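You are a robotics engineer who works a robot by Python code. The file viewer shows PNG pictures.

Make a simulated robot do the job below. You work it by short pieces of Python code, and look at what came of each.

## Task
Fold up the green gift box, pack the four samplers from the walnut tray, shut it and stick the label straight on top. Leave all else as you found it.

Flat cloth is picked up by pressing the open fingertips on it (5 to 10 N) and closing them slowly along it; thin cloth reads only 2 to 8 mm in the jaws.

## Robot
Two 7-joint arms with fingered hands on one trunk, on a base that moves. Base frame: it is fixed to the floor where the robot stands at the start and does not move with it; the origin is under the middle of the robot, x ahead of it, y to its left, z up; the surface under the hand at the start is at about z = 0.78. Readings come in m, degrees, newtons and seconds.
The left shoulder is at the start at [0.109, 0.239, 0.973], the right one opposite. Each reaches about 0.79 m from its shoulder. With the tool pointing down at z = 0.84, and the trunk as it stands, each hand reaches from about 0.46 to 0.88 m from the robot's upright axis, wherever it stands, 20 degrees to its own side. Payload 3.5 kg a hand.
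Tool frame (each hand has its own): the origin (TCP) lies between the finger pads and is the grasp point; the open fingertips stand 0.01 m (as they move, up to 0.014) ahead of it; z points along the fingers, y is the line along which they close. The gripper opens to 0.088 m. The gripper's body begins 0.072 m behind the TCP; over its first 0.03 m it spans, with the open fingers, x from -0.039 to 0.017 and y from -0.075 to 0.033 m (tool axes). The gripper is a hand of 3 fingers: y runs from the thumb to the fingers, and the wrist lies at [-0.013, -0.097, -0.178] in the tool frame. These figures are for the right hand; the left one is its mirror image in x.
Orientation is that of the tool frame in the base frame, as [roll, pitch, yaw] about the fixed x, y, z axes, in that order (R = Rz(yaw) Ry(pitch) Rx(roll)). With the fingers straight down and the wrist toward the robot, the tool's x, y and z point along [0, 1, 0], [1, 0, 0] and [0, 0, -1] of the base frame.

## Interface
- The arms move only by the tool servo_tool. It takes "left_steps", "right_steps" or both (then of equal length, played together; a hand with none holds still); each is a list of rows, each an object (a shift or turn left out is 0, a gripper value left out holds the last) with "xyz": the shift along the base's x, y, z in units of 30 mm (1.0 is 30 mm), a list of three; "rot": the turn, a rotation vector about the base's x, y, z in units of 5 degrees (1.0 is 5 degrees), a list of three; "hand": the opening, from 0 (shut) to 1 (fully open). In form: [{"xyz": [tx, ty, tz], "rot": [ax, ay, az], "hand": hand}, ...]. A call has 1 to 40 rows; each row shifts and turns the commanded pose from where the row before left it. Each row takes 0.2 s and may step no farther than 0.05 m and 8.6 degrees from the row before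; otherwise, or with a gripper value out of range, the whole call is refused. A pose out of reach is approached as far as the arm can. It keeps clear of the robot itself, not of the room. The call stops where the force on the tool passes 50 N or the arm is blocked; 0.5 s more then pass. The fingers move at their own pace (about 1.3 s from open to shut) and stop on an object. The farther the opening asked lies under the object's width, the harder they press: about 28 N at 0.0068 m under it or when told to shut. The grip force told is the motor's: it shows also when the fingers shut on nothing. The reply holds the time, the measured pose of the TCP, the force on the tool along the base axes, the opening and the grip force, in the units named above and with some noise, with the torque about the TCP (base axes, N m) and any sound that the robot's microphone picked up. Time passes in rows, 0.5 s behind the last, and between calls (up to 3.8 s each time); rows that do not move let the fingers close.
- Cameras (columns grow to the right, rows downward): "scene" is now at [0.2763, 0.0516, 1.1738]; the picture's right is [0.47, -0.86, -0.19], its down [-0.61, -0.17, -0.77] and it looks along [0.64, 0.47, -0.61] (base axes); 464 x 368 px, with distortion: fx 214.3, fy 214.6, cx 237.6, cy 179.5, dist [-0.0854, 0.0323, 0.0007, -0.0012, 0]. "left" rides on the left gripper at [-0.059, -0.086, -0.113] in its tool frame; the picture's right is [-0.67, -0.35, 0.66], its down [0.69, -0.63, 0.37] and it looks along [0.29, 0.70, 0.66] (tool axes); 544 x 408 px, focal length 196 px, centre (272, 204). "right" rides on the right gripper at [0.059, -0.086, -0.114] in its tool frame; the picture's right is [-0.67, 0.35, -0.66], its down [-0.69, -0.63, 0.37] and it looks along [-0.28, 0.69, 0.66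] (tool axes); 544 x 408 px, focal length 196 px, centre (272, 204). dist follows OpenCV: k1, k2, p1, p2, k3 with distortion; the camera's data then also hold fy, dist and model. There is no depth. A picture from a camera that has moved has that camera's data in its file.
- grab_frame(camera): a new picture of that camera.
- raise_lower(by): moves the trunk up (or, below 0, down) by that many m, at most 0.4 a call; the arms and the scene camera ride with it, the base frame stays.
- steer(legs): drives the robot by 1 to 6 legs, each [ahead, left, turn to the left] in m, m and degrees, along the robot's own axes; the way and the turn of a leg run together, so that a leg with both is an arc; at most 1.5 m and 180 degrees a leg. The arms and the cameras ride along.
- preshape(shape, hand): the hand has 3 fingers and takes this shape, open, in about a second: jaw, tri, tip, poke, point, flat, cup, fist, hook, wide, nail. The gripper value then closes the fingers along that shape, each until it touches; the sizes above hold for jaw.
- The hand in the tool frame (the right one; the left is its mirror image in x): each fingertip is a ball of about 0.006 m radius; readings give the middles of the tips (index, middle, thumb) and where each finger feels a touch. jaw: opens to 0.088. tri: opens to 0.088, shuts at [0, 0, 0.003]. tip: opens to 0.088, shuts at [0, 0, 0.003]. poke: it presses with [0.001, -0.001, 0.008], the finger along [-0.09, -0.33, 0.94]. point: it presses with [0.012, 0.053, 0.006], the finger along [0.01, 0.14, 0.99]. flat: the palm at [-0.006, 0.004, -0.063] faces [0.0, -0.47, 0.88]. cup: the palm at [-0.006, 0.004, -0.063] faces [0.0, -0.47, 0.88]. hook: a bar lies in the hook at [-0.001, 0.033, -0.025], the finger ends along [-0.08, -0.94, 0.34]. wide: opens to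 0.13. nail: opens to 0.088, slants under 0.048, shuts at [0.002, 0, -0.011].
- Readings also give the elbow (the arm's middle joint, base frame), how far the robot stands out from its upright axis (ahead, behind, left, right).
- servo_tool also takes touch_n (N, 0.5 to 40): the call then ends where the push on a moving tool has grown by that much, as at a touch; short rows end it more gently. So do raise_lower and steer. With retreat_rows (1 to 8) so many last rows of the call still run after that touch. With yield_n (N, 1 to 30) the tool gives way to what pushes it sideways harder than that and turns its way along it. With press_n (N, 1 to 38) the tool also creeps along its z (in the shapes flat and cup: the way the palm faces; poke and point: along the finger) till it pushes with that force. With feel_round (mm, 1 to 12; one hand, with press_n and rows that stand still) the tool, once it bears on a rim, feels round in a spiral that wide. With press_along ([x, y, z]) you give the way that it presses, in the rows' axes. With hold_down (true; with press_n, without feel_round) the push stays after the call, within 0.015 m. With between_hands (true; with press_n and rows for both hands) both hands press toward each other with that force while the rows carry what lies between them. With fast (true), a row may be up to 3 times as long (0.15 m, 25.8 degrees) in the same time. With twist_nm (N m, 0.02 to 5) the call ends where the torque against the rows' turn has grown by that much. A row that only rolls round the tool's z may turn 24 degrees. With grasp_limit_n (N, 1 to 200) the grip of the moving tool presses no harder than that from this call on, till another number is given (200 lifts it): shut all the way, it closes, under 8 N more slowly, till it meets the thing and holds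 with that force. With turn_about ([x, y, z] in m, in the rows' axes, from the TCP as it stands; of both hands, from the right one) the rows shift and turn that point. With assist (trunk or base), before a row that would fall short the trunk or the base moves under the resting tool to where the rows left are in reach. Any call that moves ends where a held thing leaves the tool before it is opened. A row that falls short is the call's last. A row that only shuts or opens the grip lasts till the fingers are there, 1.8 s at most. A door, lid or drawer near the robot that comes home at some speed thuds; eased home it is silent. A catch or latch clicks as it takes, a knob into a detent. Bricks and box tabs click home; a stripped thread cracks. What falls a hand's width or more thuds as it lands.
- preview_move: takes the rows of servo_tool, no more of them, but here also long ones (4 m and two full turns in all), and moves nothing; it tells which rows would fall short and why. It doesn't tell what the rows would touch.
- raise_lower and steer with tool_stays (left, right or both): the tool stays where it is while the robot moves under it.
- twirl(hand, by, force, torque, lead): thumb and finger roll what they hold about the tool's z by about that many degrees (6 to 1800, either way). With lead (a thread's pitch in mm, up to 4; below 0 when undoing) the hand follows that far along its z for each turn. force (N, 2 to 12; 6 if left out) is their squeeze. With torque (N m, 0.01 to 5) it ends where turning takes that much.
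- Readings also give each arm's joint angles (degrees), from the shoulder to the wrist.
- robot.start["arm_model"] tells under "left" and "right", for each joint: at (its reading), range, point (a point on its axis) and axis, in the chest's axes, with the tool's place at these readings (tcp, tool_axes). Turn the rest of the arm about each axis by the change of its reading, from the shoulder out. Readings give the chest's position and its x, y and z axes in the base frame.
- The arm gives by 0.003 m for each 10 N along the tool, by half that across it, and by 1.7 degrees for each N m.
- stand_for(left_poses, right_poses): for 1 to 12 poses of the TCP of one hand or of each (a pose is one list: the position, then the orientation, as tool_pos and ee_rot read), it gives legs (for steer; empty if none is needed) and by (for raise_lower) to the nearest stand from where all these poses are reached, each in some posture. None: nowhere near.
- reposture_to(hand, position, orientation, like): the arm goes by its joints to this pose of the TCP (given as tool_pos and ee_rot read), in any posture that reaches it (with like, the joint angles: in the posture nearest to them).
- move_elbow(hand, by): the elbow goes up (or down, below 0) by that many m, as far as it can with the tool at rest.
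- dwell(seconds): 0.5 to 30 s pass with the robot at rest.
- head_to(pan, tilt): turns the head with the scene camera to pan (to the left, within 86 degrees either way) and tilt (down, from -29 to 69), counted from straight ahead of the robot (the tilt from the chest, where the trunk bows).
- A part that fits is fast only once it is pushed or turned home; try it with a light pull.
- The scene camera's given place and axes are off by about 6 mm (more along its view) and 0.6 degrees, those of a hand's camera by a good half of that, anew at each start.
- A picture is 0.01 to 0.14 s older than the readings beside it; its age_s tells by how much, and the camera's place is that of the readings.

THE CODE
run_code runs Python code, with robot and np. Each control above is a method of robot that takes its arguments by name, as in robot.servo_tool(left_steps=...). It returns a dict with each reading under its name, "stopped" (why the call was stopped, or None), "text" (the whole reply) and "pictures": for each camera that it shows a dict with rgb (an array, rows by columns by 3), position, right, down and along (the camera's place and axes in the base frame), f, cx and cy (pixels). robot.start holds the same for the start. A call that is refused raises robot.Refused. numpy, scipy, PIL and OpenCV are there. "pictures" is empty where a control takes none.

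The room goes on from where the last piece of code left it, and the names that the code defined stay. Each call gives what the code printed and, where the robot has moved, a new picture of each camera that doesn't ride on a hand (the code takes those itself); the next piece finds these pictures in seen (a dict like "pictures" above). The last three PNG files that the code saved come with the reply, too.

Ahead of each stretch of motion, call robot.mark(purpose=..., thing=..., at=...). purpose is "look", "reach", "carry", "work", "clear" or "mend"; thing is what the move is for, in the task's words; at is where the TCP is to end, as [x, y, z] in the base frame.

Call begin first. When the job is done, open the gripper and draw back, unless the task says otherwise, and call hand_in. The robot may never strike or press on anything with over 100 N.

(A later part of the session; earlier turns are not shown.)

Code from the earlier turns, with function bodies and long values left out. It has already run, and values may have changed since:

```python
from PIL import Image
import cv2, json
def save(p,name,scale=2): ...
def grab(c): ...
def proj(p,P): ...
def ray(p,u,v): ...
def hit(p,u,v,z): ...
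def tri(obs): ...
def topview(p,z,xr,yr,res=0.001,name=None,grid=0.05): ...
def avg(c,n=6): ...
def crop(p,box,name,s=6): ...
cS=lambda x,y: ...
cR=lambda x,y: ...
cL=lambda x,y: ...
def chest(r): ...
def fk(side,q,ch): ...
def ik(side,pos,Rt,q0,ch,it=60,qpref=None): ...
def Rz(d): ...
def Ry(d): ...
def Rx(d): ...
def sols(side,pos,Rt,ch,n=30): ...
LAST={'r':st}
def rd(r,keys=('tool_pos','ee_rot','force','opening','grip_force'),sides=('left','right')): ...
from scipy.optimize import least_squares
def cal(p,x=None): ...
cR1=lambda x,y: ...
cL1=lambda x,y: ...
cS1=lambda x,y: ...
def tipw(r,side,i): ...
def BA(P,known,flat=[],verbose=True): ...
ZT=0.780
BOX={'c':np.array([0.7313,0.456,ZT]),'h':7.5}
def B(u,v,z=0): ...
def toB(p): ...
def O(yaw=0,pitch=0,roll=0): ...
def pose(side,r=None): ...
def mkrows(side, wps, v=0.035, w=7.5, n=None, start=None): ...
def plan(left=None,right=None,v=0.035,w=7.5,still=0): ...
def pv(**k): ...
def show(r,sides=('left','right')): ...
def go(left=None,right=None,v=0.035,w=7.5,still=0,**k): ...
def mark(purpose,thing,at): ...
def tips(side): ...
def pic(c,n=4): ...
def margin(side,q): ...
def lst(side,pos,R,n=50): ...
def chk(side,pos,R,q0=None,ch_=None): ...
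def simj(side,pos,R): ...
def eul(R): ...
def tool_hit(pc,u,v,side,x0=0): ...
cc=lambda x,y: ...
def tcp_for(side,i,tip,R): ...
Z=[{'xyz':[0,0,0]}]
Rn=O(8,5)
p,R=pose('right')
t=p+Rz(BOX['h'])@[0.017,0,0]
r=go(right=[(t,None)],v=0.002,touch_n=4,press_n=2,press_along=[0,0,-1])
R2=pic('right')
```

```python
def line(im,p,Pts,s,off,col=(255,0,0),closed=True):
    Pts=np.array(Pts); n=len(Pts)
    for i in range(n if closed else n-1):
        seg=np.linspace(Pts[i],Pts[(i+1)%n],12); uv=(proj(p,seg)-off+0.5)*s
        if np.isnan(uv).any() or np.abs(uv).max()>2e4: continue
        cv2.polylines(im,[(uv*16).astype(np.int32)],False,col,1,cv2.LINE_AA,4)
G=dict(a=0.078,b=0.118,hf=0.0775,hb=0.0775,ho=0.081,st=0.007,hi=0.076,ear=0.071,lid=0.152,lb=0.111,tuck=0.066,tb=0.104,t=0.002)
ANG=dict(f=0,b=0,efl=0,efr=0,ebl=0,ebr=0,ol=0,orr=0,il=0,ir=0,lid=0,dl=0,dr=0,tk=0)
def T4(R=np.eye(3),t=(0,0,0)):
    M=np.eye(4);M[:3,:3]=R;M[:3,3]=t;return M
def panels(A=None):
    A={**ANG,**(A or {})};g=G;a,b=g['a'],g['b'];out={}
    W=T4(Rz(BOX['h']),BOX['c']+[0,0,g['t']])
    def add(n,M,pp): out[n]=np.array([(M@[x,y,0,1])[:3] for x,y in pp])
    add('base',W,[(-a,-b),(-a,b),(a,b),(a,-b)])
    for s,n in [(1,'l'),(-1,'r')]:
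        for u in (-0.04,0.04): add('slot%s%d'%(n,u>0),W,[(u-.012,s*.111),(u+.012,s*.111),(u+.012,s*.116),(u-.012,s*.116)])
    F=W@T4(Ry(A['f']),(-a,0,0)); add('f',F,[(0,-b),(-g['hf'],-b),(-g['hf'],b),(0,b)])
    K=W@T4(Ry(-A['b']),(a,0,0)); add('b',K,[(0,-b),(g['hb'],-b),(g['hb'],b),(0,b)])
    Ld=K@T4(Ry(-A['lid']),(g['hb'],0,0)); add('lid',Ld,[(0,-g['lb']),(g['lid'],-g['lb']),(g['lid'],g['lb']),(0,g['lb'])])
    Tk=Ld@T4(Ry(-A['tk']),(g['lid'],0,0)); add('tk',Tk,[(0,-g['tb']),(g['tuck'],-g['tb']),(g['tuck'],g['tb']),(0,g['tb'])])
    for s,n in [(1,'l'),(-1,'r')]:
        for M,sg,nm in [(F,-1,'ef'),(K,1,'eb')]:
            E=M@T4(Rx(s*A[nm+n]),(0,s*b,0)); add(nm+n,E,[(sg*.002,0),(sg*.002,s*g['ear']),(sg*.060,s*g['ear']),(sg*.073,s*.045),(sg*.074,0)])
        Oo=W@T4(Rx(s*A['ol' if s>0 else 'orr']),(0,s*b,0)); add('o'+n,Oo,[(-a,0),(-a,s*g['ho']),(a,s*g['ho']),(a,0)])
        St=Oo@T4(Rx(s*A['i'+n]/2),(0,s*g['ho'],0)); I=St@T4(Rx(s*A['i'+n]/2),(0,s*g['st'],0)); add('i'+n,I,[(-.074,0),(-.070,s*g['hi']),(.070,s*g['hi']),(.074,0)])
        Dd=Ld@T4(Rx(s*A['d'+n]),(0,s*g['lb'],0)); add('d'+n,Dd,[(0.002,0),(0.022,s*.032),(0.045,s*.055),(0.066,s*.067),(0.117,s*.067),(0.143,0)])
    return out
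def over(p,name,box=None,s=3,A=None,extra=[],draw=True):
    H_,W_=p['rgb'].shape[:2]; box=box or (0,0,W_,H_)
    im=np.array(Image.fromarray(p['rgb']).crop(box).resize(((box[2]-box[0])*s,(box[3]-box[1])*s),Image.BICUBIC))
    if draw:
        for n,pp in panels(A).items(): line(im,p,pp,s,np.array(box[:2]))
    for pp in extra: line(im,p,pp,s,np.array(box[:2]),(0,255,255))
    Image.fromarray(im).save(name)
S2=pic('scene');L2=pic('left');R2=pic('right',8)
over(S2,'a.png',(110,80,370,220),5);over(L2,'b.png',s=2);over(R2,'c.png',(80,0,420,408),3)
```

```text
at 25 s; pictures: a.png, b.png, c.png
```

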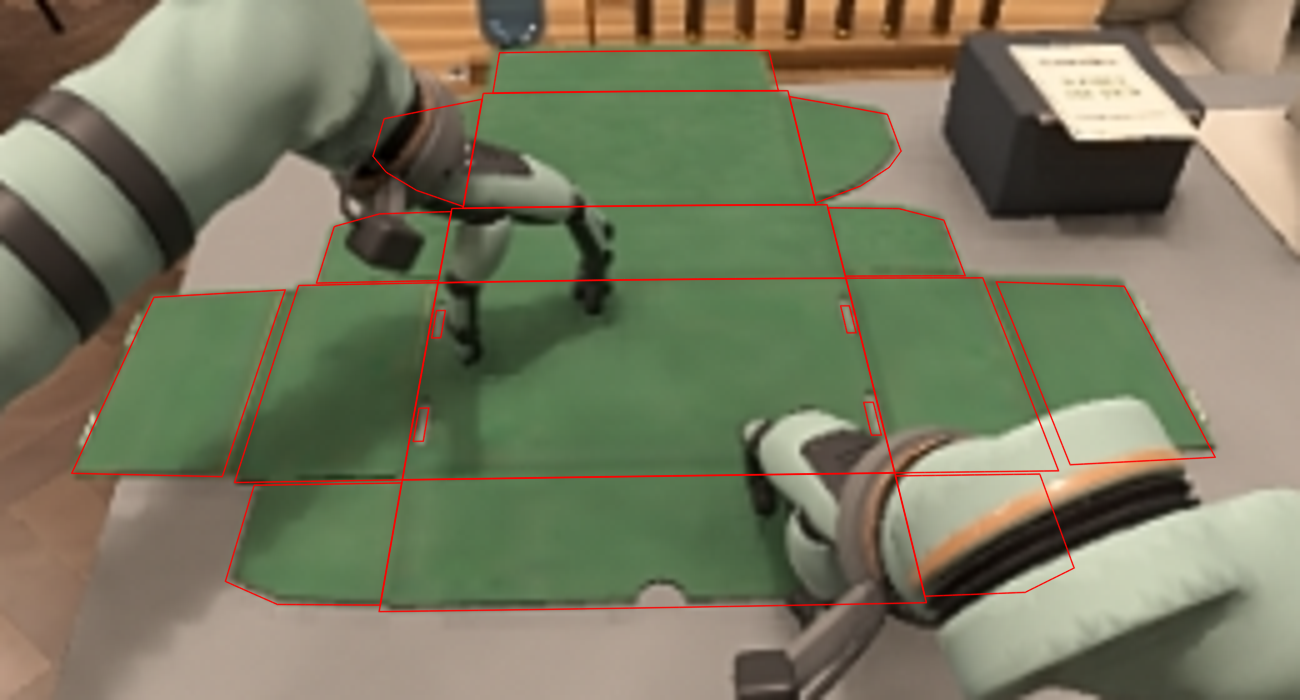

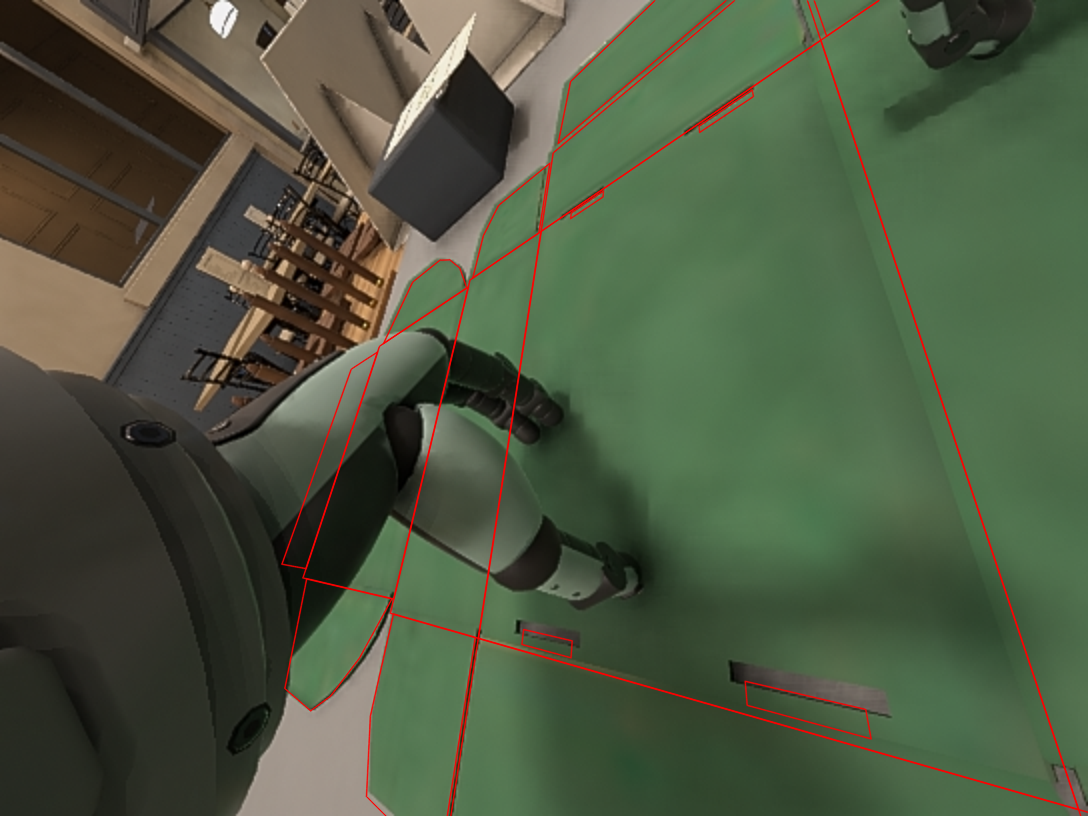

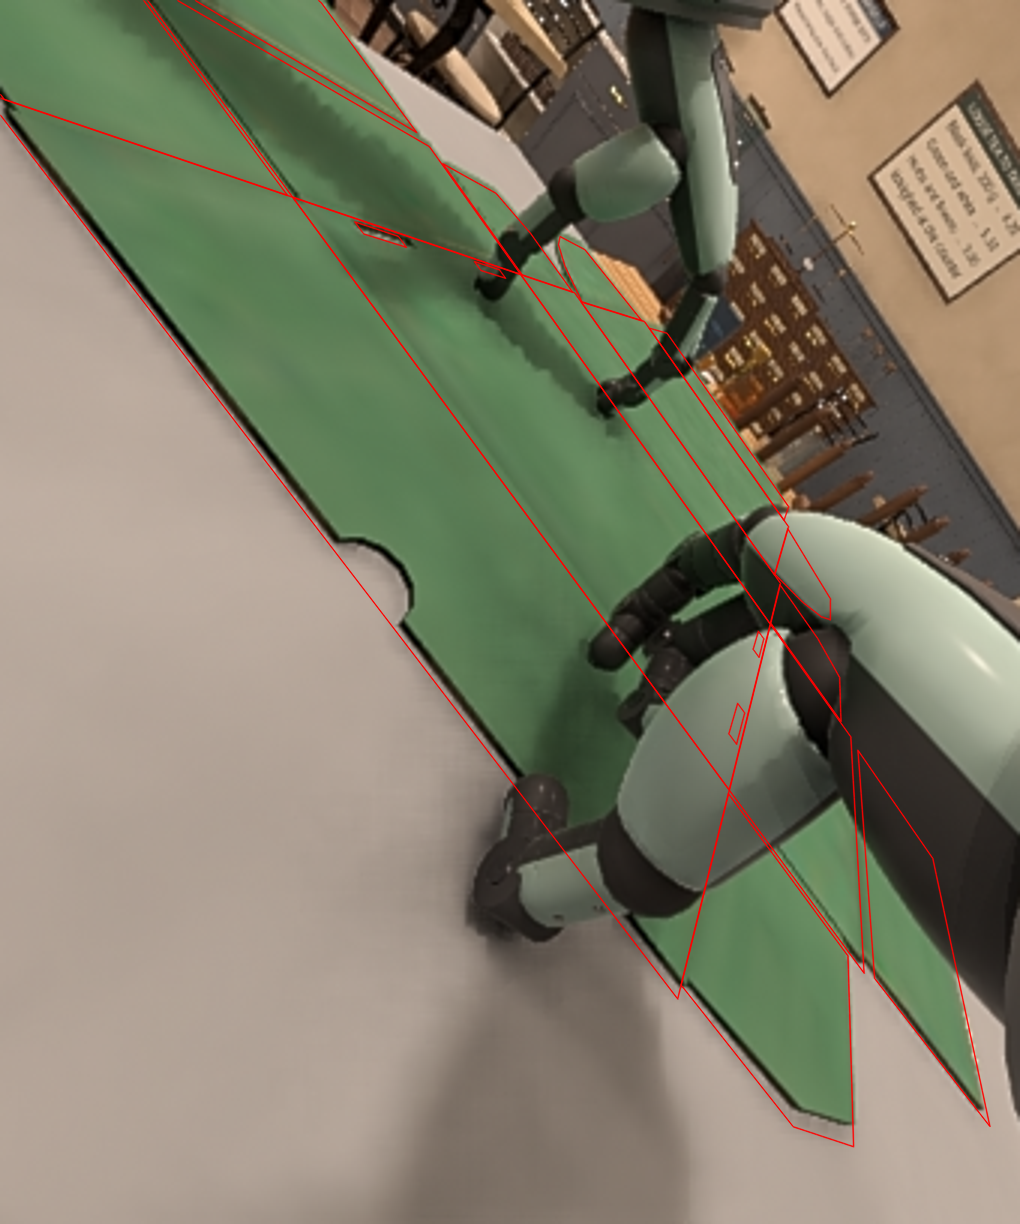

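```python
U=lambda u,v,z: Rz(BOX['h'])@np.array([u,v,z],float)
mark('work','green gift box, front wall',pose('right')[0]+[0,0,0.012])
r=show(robot.servo_tool(left_steps=Z*2,press_n=10,hold_down=True)); print(tips('left'))
rows=Z*3+[{'xyz':[0,0,0.0012/0.03]}]*4+[{'xyz':[0,0,0.002/0.03]}]*4
r=show(robot.servo_tool(right_steps=rows,press_n=3.5,press_along=list(map(float,U(1,0,0)))))
print(tips('right'),r['right_fingertips'])
R2=pic('right');over(R2,'c.png',(80,0,420,408),3)
```

```text
t 26.1 stopped: None
  left box [26.4 60.2 12.1] F [1.5 0.  8.8] open 0.0629 grip 0.0 q [93.9, 34.5, -44.3, 56.0, 99.9, -78.7, 1.9] elb [0.426, 0.7096, 0.9242]
  right box [-133.   -57.9    0.7] F [-1.1  0.3  0.1] open 0.0375 grip 0.0 q [78.7, 49.3, -52.6, 121.2, 61.9, -98.4, 95.0] elb [0.4583, 0.0391, 0.8792]
  | left_mean force: [1.01, 0.52, 8.2]
  | left_still pressing with: 10
  | left_touch: [-, [0.0061, 0.0389, 0.0098], [-0.003, -0.0422, 0.009]]
  | right_mean force: [-0.36, -0.19, 0.42]
  | right_touch: [-, -, [-0.0019, -0.0227, -0.0051]]
  | left joints allow a turn about the tool's z of: [20.0, -110.0]
[[43.5 26.6  9.2]
 [56.4 35.1  9.7]
 [ 4.  91.6  8.5]]
t 28.8 stopped: None
  left box [28.  57.2 13.9] F [ 2.2 -3.1 10. ] open 0.0606 grip 0.1 q [94.1, 34.3, -44.4, 55.6, 100.0, -79.0, 2.0] elb [0.4231, 0.7085, 0.9276]
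  right box [-131.4  -58.5   13.6] F [ 0.4 -0.1  0. ] open 0.0373 grip 0.0 q [80.2, 49.6, -51.7, 121.0, 64.2, -99.4, 94.9] elb [0.458, 0.0395, 0.8889]
  | left_still pressing with: 10
  | left_touch: [-, [0.0067, 0.0347, 0.0095], [-0.0037, -0.0403, 0.0083]]
  | right joints allow a turn about the tool's z of: [40.0, -300.0]
[[-110.1  -50.9   28.8]
 [-139.5  -67.7   52. ]
 [-157.6  -64.1   19.8]] [[0.0018, 0.0252, -0.0102], [-0.007, -0.0021, -0.0397], [0.0013, -0.0249, -0.0116]]
at 29 s; pictures: scene, c.png
```

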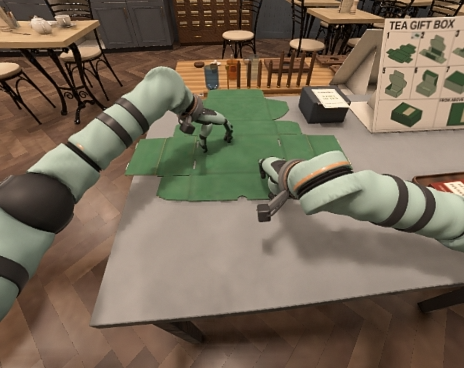

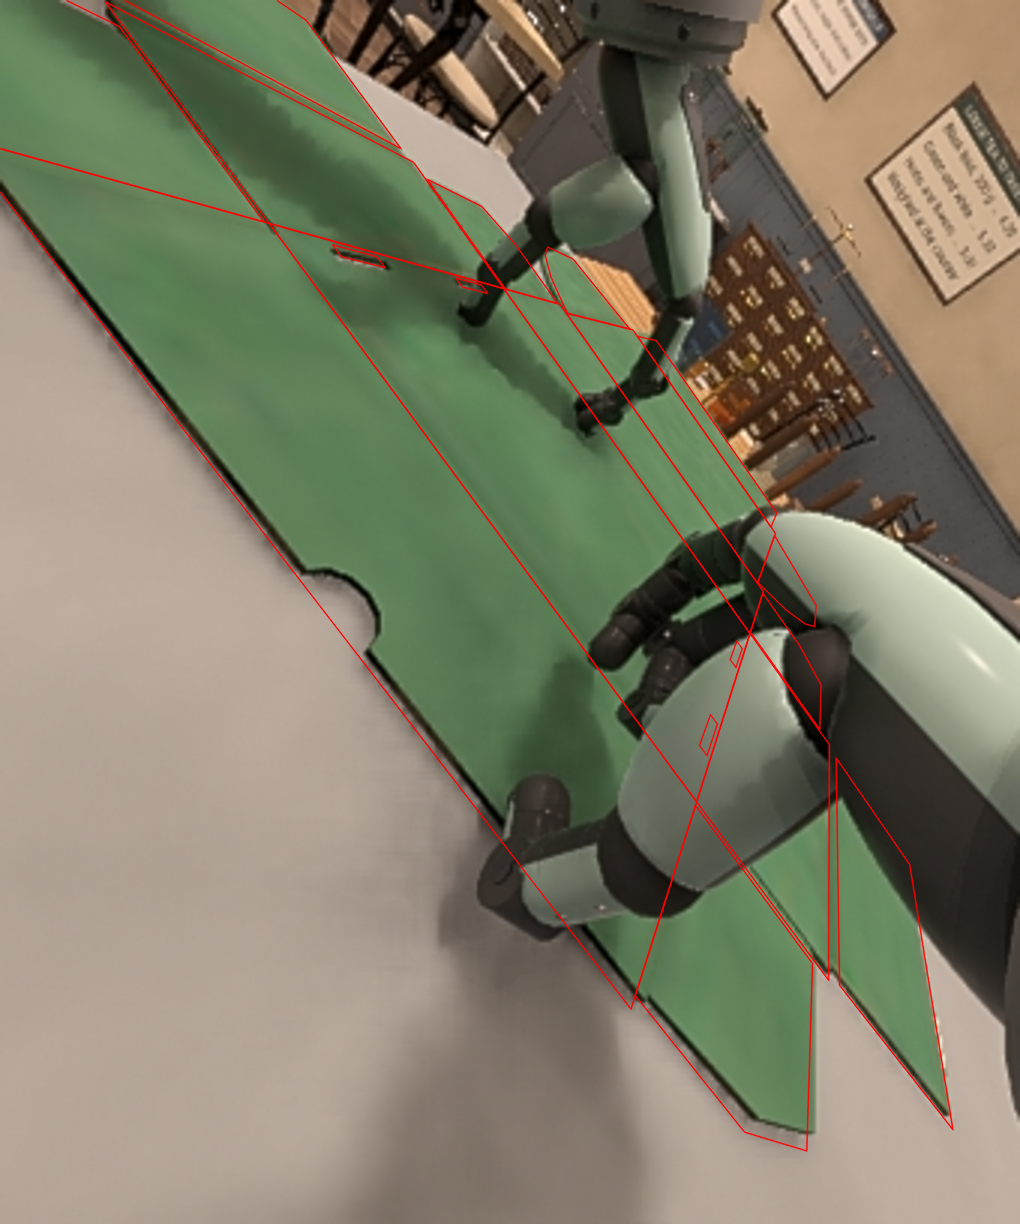

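```python
Rn=O(8,5)
t=tcp_for('right',2,B(-0.1625,-0.063,0.0068),Rn)
mark('mend','green gift box, front wall',t)
r=go(right=[(t+[0,0,0.004],Rn,None,0.01),(t,None,None,0.004)])
print(tips('right'))
mark('work','green gift box, front wall',t+U(0.005,0,0.018))
rows=[{'xyz':list(U(0.0015,0,0)/0.03)}]*2+Z*3+[{'xyz':[0,0,0.0015/0.03]}]*4+[{'xyz':list(U(0.0004,0,0.003)/0.03)}]*4
r=show(robot.servo_tool(right_steps=rows,press_n=3.5,hold_down=True,press_along=list(map(float,U(1,0,0)))))
print(tips('right'),r['right_fingertips'])
R2=pic('right');over(R2,'c.png',(80,0,420,408),3)
```

```text
t 29.9 stopped: None
  left box [27.9 57.7 13.8] F [ 1.3 -1.2  8.5] open 0.0627 grip 0.1 q [94.0, 34.4, -44.4, 55.8, 99.9, -78.8, 1.9] elb [0.4231, 0.7085, 0.9276]
  right box [-136.5  -61.2   -3.5] F [ 0.6 -0.3  0.7] open 0.0372 grip 0.1 q [82.6, 47.0, -53.7, 117.4, 73.1, -108.5, 104.0] elb [0.4664, 0.0602, 0.8908]
  | left_still pressing with: 10
  | left_touch: [-, [0.0073, 0.0357, 0.0106], [-0.0033, -0.0425, 0.0095]]
  | right_touch: [[0.0034, 0.023, -0.0039], -, -]
  | right joints allow a turn about the tool's z of: [40.0, -160.0]
[[-112.7  -55.9    8.7]
 [-140.7  -68.8   35.9]
 [-162.1  -63.6    6. ]]
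t 32.8 stopped: None
  left box [26.6 60.  12.4] F [-0.   2.1  9.3] open 0.0618 grip 0.0 q [93.9, 34.5, -44.3, 55.9, 99.9, -78.8, 1.9] elb [0.4263, 0.7092, 0.9215]
  right box [-125.4  -60.5   16. ] F [-0.2  0.4  0.3] open 0.0375 grip 0.0 q [85.0, 47.1, -52.4, 115.4, 75.8, -108.7, 102.4] elb [0.4667, 0.0582, 0.901]
  | left_still pressing with: 10
  | left_touch: [-, [0.0074, 0.0365, 0.0099], [-0.0033, -0.0419, 0.0089]]
  | right_still pressing with: 3.5
  | right joints allow a turn about the tool's z of: [40.0, -150.0]
[[-101.6  -55.1   28.2]
 [-129.7  -68.1   55.4]
 [-151.   -64.3   26.2]] [[0.0018, 0.0252, -0.0102], [-0.007, -0.0021, -0.0397], [-0.0001, -0.025, -0.0123]]
at 33 s; pictures: scene, c.png
```

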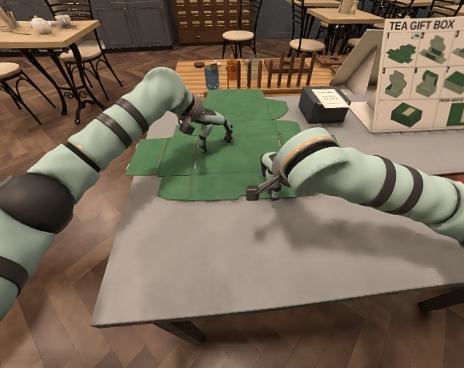

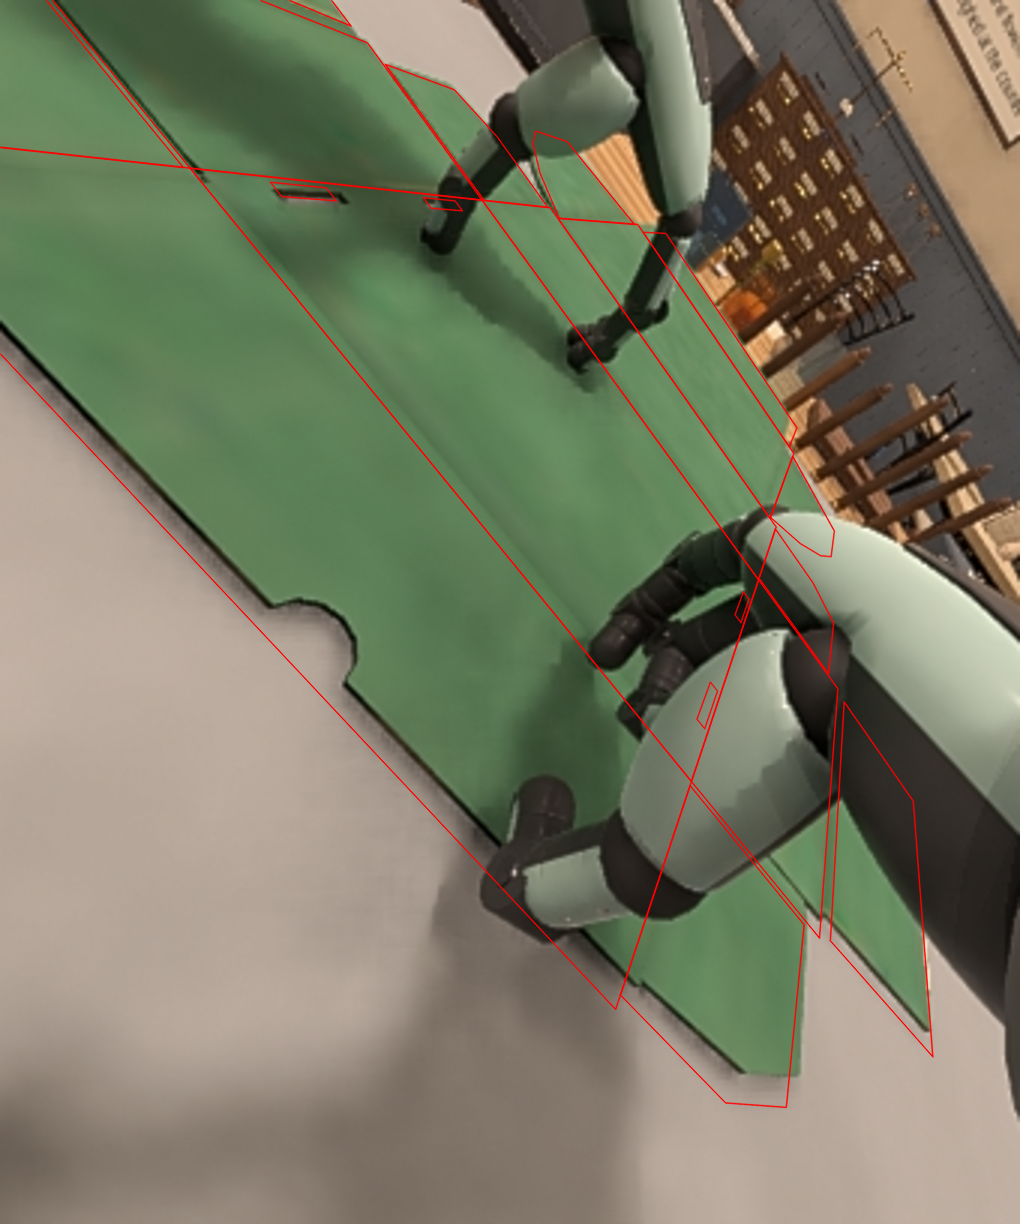

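```python
import time
TC=np.array([0.3227,0.636,ZT]); TH=12.0
def Tb(a,l,z=0): return TC+Rz(TH)@np.array([a,l,z])
def toT(p): return Rz(TH).T@(np.asarray(p)-TC)
S2=pic('scene')
t=B(-0.19,-0.08,0.08)
mark('clear','green gift box',t)
r=go(right=[(B(-0.135,-0.062,0.045),O(15,5)),(t,O(45,0))])
cnow=B(0.005,0.001); hnow=BOX['h']+0.7
ctar=Tb(0.19,-0.088); Rd=Rz(TH-hnow)
p,R=pose('left'); t=ctar+Rd@(p-cnow)
mark('carry','green gift box',t)
a=plan(left=[(t,Rd@R)],v=0.018)
print(robot.preview_move(**a)['text'])
r=show(robot.servo_tool(**a,press_n=6))
BOX={'c':ctar.copy(),'h':TH}
S2=pic('scene');L2=pic('left')
over(S2,'a.png',(20,80,370,368),4);over(L2,'b.png',s=2)
```

```text
t 35.0 stopped: None
  left box [26.7 60.3 12.4] F [-0.8  1.9 10.5] open 0.0618 grip 0.0 q [93.9, 34.5, -44.4, 55.9, 99.8, -78.7, 2.0] elb [0.4263, 0.7092, 0.9215]
  right box [-187.8  -79.5   78.8] F [ 0.5  0.3 -0.7] open 0.0375 grip 0.1 q [83.7, 58.9, -39.0, 122.1, 101.4, -95.1, 59.4] elb [0.455, 0.0053, 0.9325]
  | left_still pressing with: 10
  | left_touch: [-, [0.0065, 0.0368, 0.0099], [-0.0027, -0.0421, 0.0091]]
  | right joints allow a turn about the tool's z of: [130.0, -90.0]
every row is in reach
left fingertips at the last pose, as now bent (base frame): [[0.56, 0.623, 0.784], [0.569, 0.633, 0.784], [0.51, 0.678, 0.785]]
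t 38.3 stopped: None
  left box [-167.7  220.5   12.5] F [ 1.4 -0.3  5.7] open 0.0599 grip 0.2 q [60.3, 80.4, -31.4, 118.5, 105.8, -69.9, 19.6] elb [0.2472, 0.9056, 0.9408]
  right box [-189.   -78.9   79.2] F [-0.   0.7  0.3] open 0.0375 grip 0.1 q [83.8, 58.8, -39.1, 122.0, 101.4, -95.1, 59.5] elb [0.4489, 0.0041, 0.9313]
  | left_touch: [[-0.0088, 0.04, 0.0091], [0.0138, 0.0379, 0.0092], [-0.0021, -0.0418, 0.0083]]
  | left joints allow a turn about the tool's z of: [80.0, -90.0]
at 38 s; pictures: scene, a.png, b.png
```

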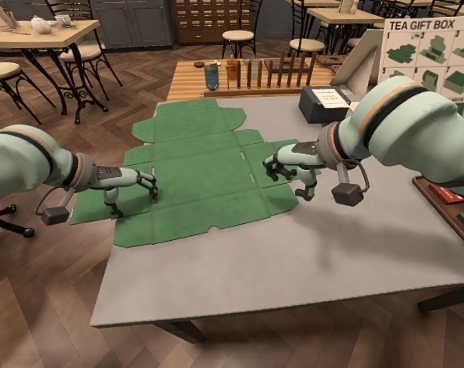

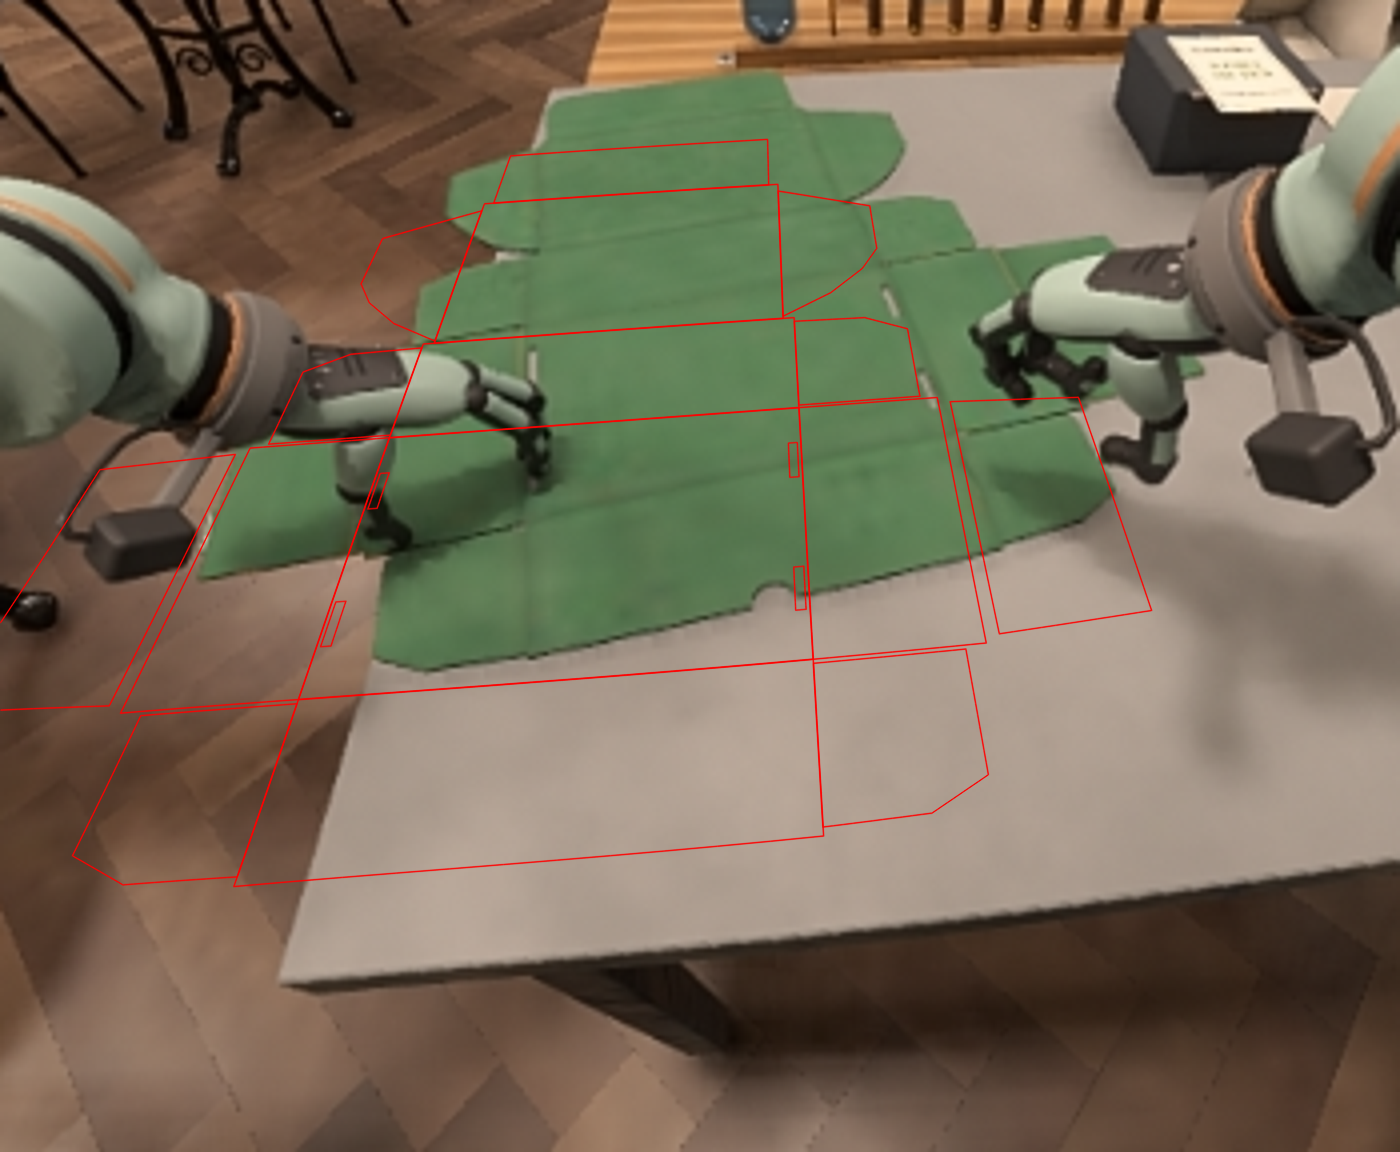

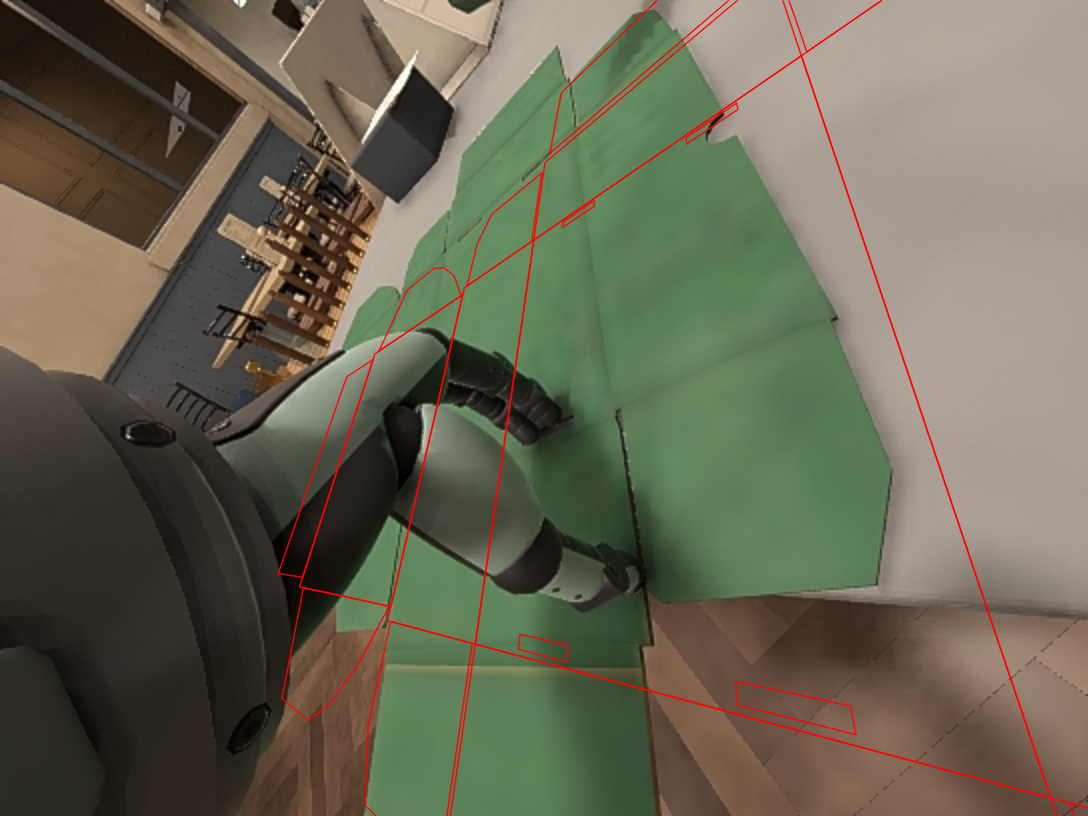

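```python
def fit(obs,free=('x','y','h'),A=None,prior=None):
    # obs: (pic,u,v,panel,corner idx or (i,j) for an edge)
    A={**ANG,**(A or {})}
    def setx(x):
        for k,val in zip(free,x):
            if k=='x':BOX['c'][0]=val/1000
            elif k=='y':BOX['c'][1]=val/1000
            elif k=='z':BOX['c'][2]=val/1000
            elif k=='h':BOX['h']=val
            else:A[k]=val
    x0=[BOX['c'][0]*1000 if k=='x' else BOX['c'][1]*1000 if k=='y' else BOX['c'][2]*1000 if k=='z' else BOX['h'] if k=='h' else A[k] for k in free]
    def res(x):
        setx(x);Pn=panels(A);o=[]
        for p,u,v,n,i in obs:
            if isinstance(i,tuple):
                seg=proj(p,np.linspace(Pn[n][i[0]],Pn[n][i[1]],9)); seg=seg[~np.isnan(seg).any(1)]
                k=np.argmin(np.linalg.norm((seg[1:]+seg[:-1])/2-[u,v],axis=1)); d=seg[k+1]-seg[k];d/=np.linalg.norm(d)
                o+=[d[0]*(v-seg[k][1])-d[1]*(u-seg[k][0]),0]
            else: o+=list(proj(p,Pn[n][i])-[u,v])
        return np.nan_to_num(np.array(o),nan=100)
    s=least_squares(res,x0,loss='soft_l1'); setx(s.x)
    print(dict(zip(free,np.round(s.x,1))),'res',np.round(np.linalg.norm(res(s.x).reshape(-1,2),axis=1),1))
    ANG.update(A); return s.x
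def px(p,off,s): return lambda x,y,*a:(p,off[0]+x/s-.5,off[1]+y/s-.5,*a)
c=px(S2,(20,80),4); l=px(L2,(0,0),2)
fit([c(531,657,'f',2),c(1000,549,'f',1),c(523,524,'base',1),c(524,326,'base',2),c(957,434,'base',0),c(878,266,'base',3),c(845,201,'lid',0),
     l(835,319,'f',2),l(618,409,'base',1),l(577,126,'base',0),l(678,31,'f',1)])
print(toT(BOX['c']))
over(S2,'a.png',(20,80,370,368),4);over(L2,'b.png',s=2)
print(tips('left'))
```

```text
{'x': np.float64(646.4), 'y': np.float64(535.3), 'h': np.float64(21.4)} res [0.8 2.  1.5 1.4 0.5 1.6 0.7 0.7 1.7 1.5 0.5]
[ 0.2957 -0.1658  0.    ]
[[-49.  113.3   9.5]
 [-34.7 118.9  10. ]
 [-76.7 183.5  10.1]]
at 38 s; pictures: a.png, b.png
```

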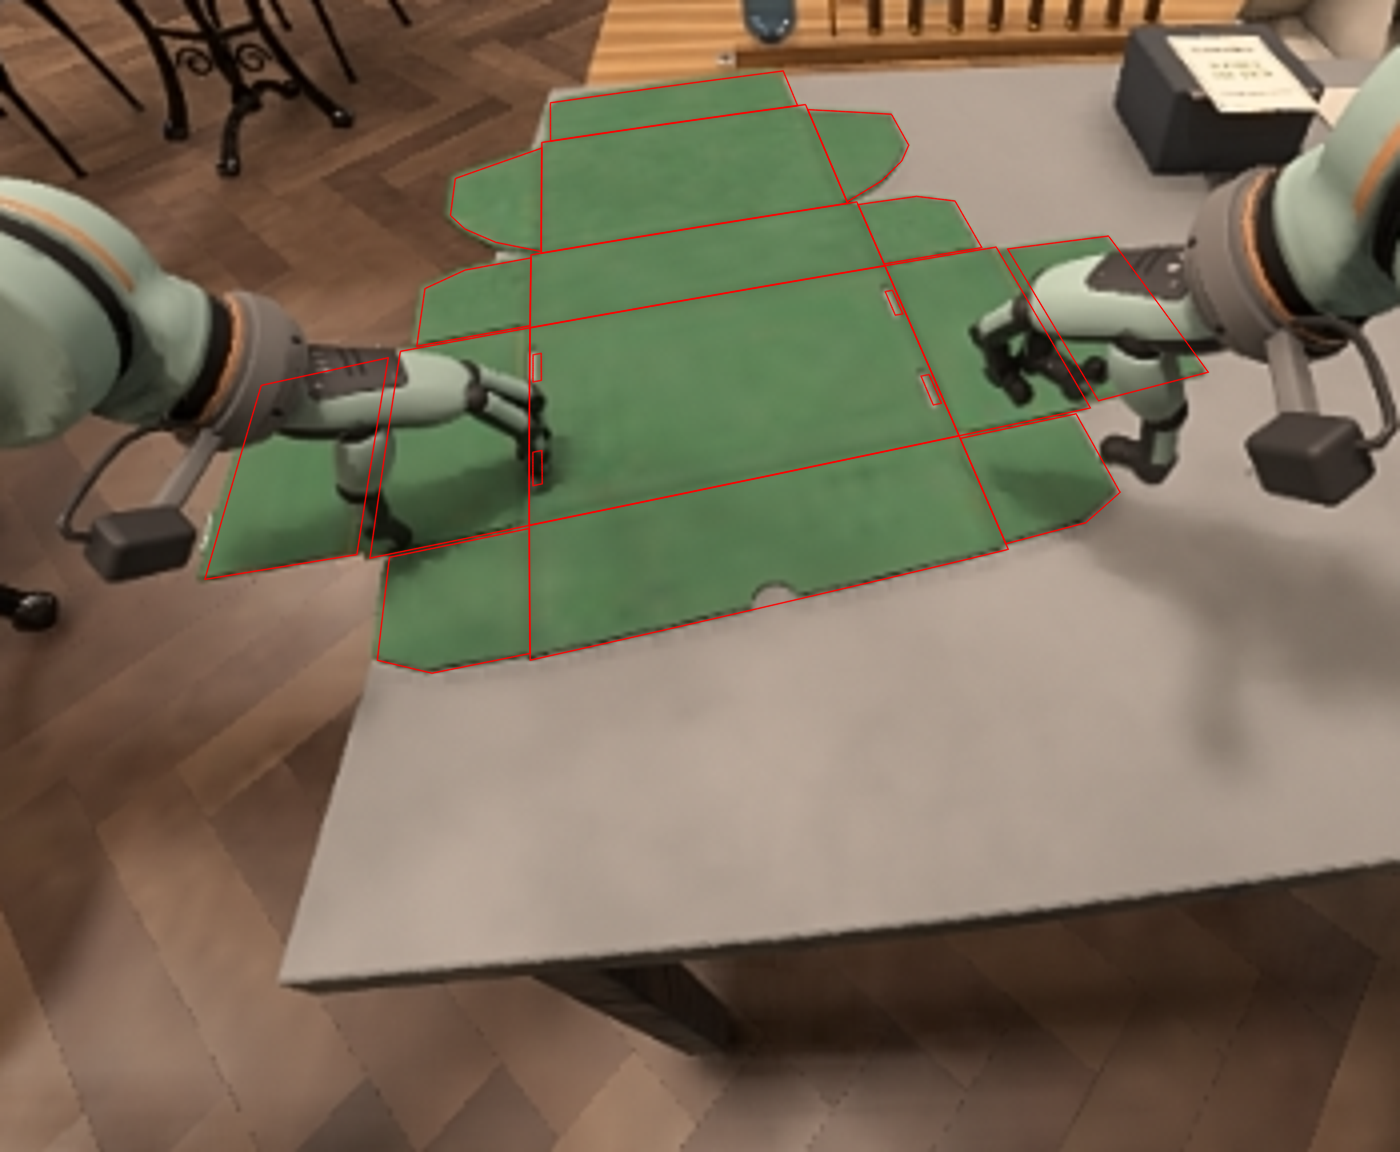

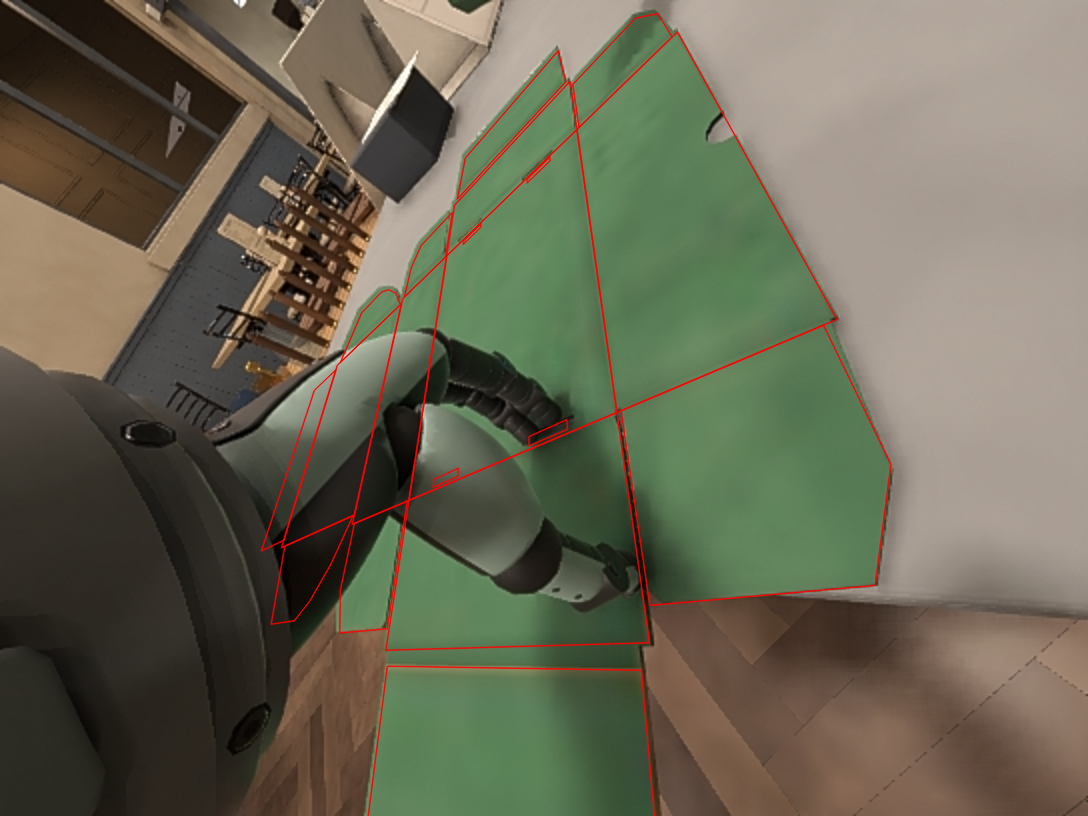

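```python
BOXNOW={'c':BOX['c'].copy(),'h':BOX['h']}
def chest_at(a,l,h):
    c0,C0=chest(LAST['r']); x,y,h0=LAST['r']['robot x, y, heading']
    Rr=Rz(h-h0); n=Tb(a,l); return np.array([n[0],n[1],0])+Rr@(c0-[x,y,0]),Rr@C0
BOX={'c':Tb(0.19,-0.088),'h':TH}
tipF=np.array([0,0.089,-0.016])
def flatpose(th,wall,r=0.055,vv=0.10,roll=0.6,pit=33,yaw=-90):
    s=1 if wall=='b' else -1
    t=np.radians(th); tip=B(s*(0.078+r*np.cos(t)+0.008*np.sin(t)),vv,0.002+r*np.sin(t)-0.008*np.cos(t))
    Rr=Rz(BOX['h'])@Ry(-s*th*roll)@Rz(-BOX['h'])@O(yaw,pit)
    return tip-Rr@tipF,Rr
for l_ in [-0.088,-0.02]:
  ch2=chest_at(-0.347,l_,12)
  for wall in 'bf':
    for th in [-10,30,60,90,120]:
        p,R=flatpose(th,wall); cam=p+R@[-0.059,-0.086,-0.113]
        print(l_,wall,th,chk('left',p,R,ch_=ch2),'cam',np.round(toB(cam),3))
BOX={'c':BOXNOW['c'].copy(),'h':BOXNOW['h']}
```

```text
-0.088 b -10 q [  74   32  -10   34  140 -113  -51] m 23 err 0.000 elb [-0.14  0.32  0.06] cam [ 0.071  0.3   -0.023]
-0.088 b 30 q [  68   34   -5   52  133 -102  -66] m 30 err 0.000 elb [-0.16  0.34  0.04] cam [ 0.078  0.3   -0.009]
-0.088 b 60 q [ 62  33   1  67 128 -96 -76] m 36 err 0.000 elb [-0.18  0.35  0.01] cam [ 0.073  0.3   -0.   ]
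-0.088 b 90 q [ 55  30   7  80 123 -93 -88] m 40 err 0.000 elb [-0.2   0.35 -0.02] cam [0.063 0.3   0.001]
-0.088 b 120 q [ 82  76 -76  92   4  44 -20] m 52 err 0.000 elb [-0.21  0.47  0.18] cam [ 0.052  0.3   -0.007]
-0.088 f -10 q [ 18  37   5 119 131 -95 -40] m 24 err 0.000 elb [-0.39  0.42 -0.06] cam [-0.188  0.3   -0.035]
-0.088 f 30 q [ 22  46   1 119 142 -94 -16] m 22 err 0.000 elb [-0.36  0.45 -0.03] cam [-0.19   0.3    0.028]
-0.088 f 60 q [ 27  52  -3 116 151 -94  -1] m 12 err 0.000 elb [-0.33  0.46 -0.01] cam [-0.168  0.3    0.069]
-0.088 f 90 q [ 34  56 -10 109 161 -94  10] m 2 err 0.000 elb [-0.3   0.47  0.02] cam [-0.132  0.3    0.097]
-0.088 f 120 q [  38   50  -10  101  162 -102   30] m 2 err 0.026 elb [-0.28  0.45 -0.  ] cam [-0.089  0.3    0.105]
-0.02 b -10 q [  73   27  -13   41  135 -102  -50] m 29 err 0.000 elb [-0.14  0.37  0.04] cam [ 0.071  0.3   -0.023]
-0.02 b 30 q [ 69  29 -10  57 127 -92 -65] m 37 err 0.000 elb [-0.15  0.38  0.03] cam [ 0.078  0.3   -0.009]
-0.02 b 60 q [ 63  29  -6  71 121 -86 -75] m 42 err 0.000 elb [-0.17  0.4   0.01] cam [ 0.073  0.3   -0.   ]
-0.02 b 90 q [ 57  28  -1  84 116 -81 -88] m 48 err 0.000 elb [-0.2   0.4  -0.02] cam [0.063 0.3   0.001]
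-0.02 b 120 q [ 85  69 -77  95  10  32 -20] m 48 err 0.000 elb [-0.18  0.52  0.17] cam [ 0.052  0.3   -0.007]
-0.02 f -10 q [ 23  38  -9 123 118 -78 -40] m 21 err 0.000 elb [-0.36  0.48 -0.06] cam [-0.188  0.3   -0.035]
-0.02 f 30 q [ 28  45 -11 123 129 -81 -15] m 20 err 0.000 elb [-0.33  0.5  -0.03] cam [-0.19   0.3    0.028]
-0.02 f 60 q [ 34  49 -14 119 139 -82   0] m 24 err 0.000 elb [-0.3   0.51 -0.01] cam [-0.168  0.3    0.069]
-0.02 f 90 q [ 40  50 -18 113 150 -83  12] m 14 err 0.000 elb [-0.28  0.51  0.  ] cam [-0.132  0.3    0.097]
-0.02 f 120 q [ 45  50 -22 104 159 -86  23] m 4 err 0.000 elb [-0.26  0.5   0.01] cam [-0.089  0.3    0.105]
at 38 s; pictures: none, as the robot has not moved
```

```python
p,R=pose('left')
mark('clear','green gift box',p+[0,0,0.07])
r=go(left=[(p+[0,0,0.07],None)])
mark('reach','green gift box',p+[-0.04,0.19,0.07])
r=show(robot.steer(legs=[[-0.006,0.135,5.8]])); print(r['robot x, y, heading'])
r=show(robot.preshape(shape='flat',hand='left')); print(r['left_fingertips'])
r=show(robot.preshape(shape='poke',hand='right')); print(r['right_fingertips'])
ch=chest(r)
S2=pic('scene');L2=pic('left');R2=pic('right')
over(S2,'a.png',s=3);over(L2,'b.png',s=2);over(R2,'c.png',s=2)
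```

```text
t 39.9 stopped: None
  left box [-60.4 148.5  80.1] F [ 0.   0.  -0.3] open 0.0609 grip 0.0 q [70.3, 83.6, -30.7, 117.2, 117.2, -78.2, 23.4] elb [0.2538, 0.9056, 0.9739]
  right box [-151.8 -135.8   79.1] F [0.1 0.2 0.1] open 0.0375 grip 0.0 q [83.8, 58.8, -39.1, 122.1, 101.5, -95.2, 59.6] elb [0.4489, 0.0041, 0.9313]
  | left joints allow a turn about the tool's z of: [70.0, -100.0]
t 41.3 stopped: None
  left box [-48.1 335.8  80.4] F [1.1 0.  1. ] open 0.0609 grip 0.1 q [70.5, 83.4, -30.8, 117.3, 117.1, -78.3, 23.6] elb [0.1744, 1.0552, 0.976]
  right box [-109.8   44.7   77.7] F [-0.2 -0.8 -0.4] open 0.0375 grip 0.1 q [83.7, 59.0, -39.0, 122.1, 101.5, -95.1, 59.4] elb [0.4587, 0.1788, 0.9328]
[-0.0069, 0.5068, 12.4]
t 42.2 stopped: None
  left box [-47.9 340.8  80.3] F [-0.2  0.9  0.4] open 0.0806 grip 0.1 q [70.4, 83.5, -30.8, 117.3, 117.1, -78.3, 23.6] elb [0.1744, 1.0552, 0.976]
  right box [-109.8   46.3   78.3] F [0.6 0.5 0.2] open 0.0375 grip 0.0 q [83.7, 58.9, -39.0, 122.1, 101.4, -95.1, 59.5] elb [0.4587, 0.1788, 0.9328]
[[-0.0103, 0.0766, -0.0157], [0.0089, 0.0842, -0.0111], [-0.0405, 0.043, -0.0372]]
t 43.8 stopped: None
  left box [-47.9 340.6  80.2] F [-0.8 -0.2  0.6] open 0.0001 grip 0.1 q [70.4, 83.5, -30.8, 117.3, 117.1, -78.3, 23.6] elb [0.1744, 1.0552, 0.976]
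  right box [-109.8   46.2   78.3] F [-0.6 -1.4  0.5] open 0.0 grip 0.0 q [83.7, 58.9, -39.0, 122.1, 101.4, -95.1, 59.5] elb [0.4587, 0.1788, 0.9328]
[[0.0005, 0.0038, 0.0038], [-0.0078, -0.0025, -0.0343], [0.0107, 0.0028, -0.0327]]
at 44 s; pictures: scene, a.png, b.png, c.png
```

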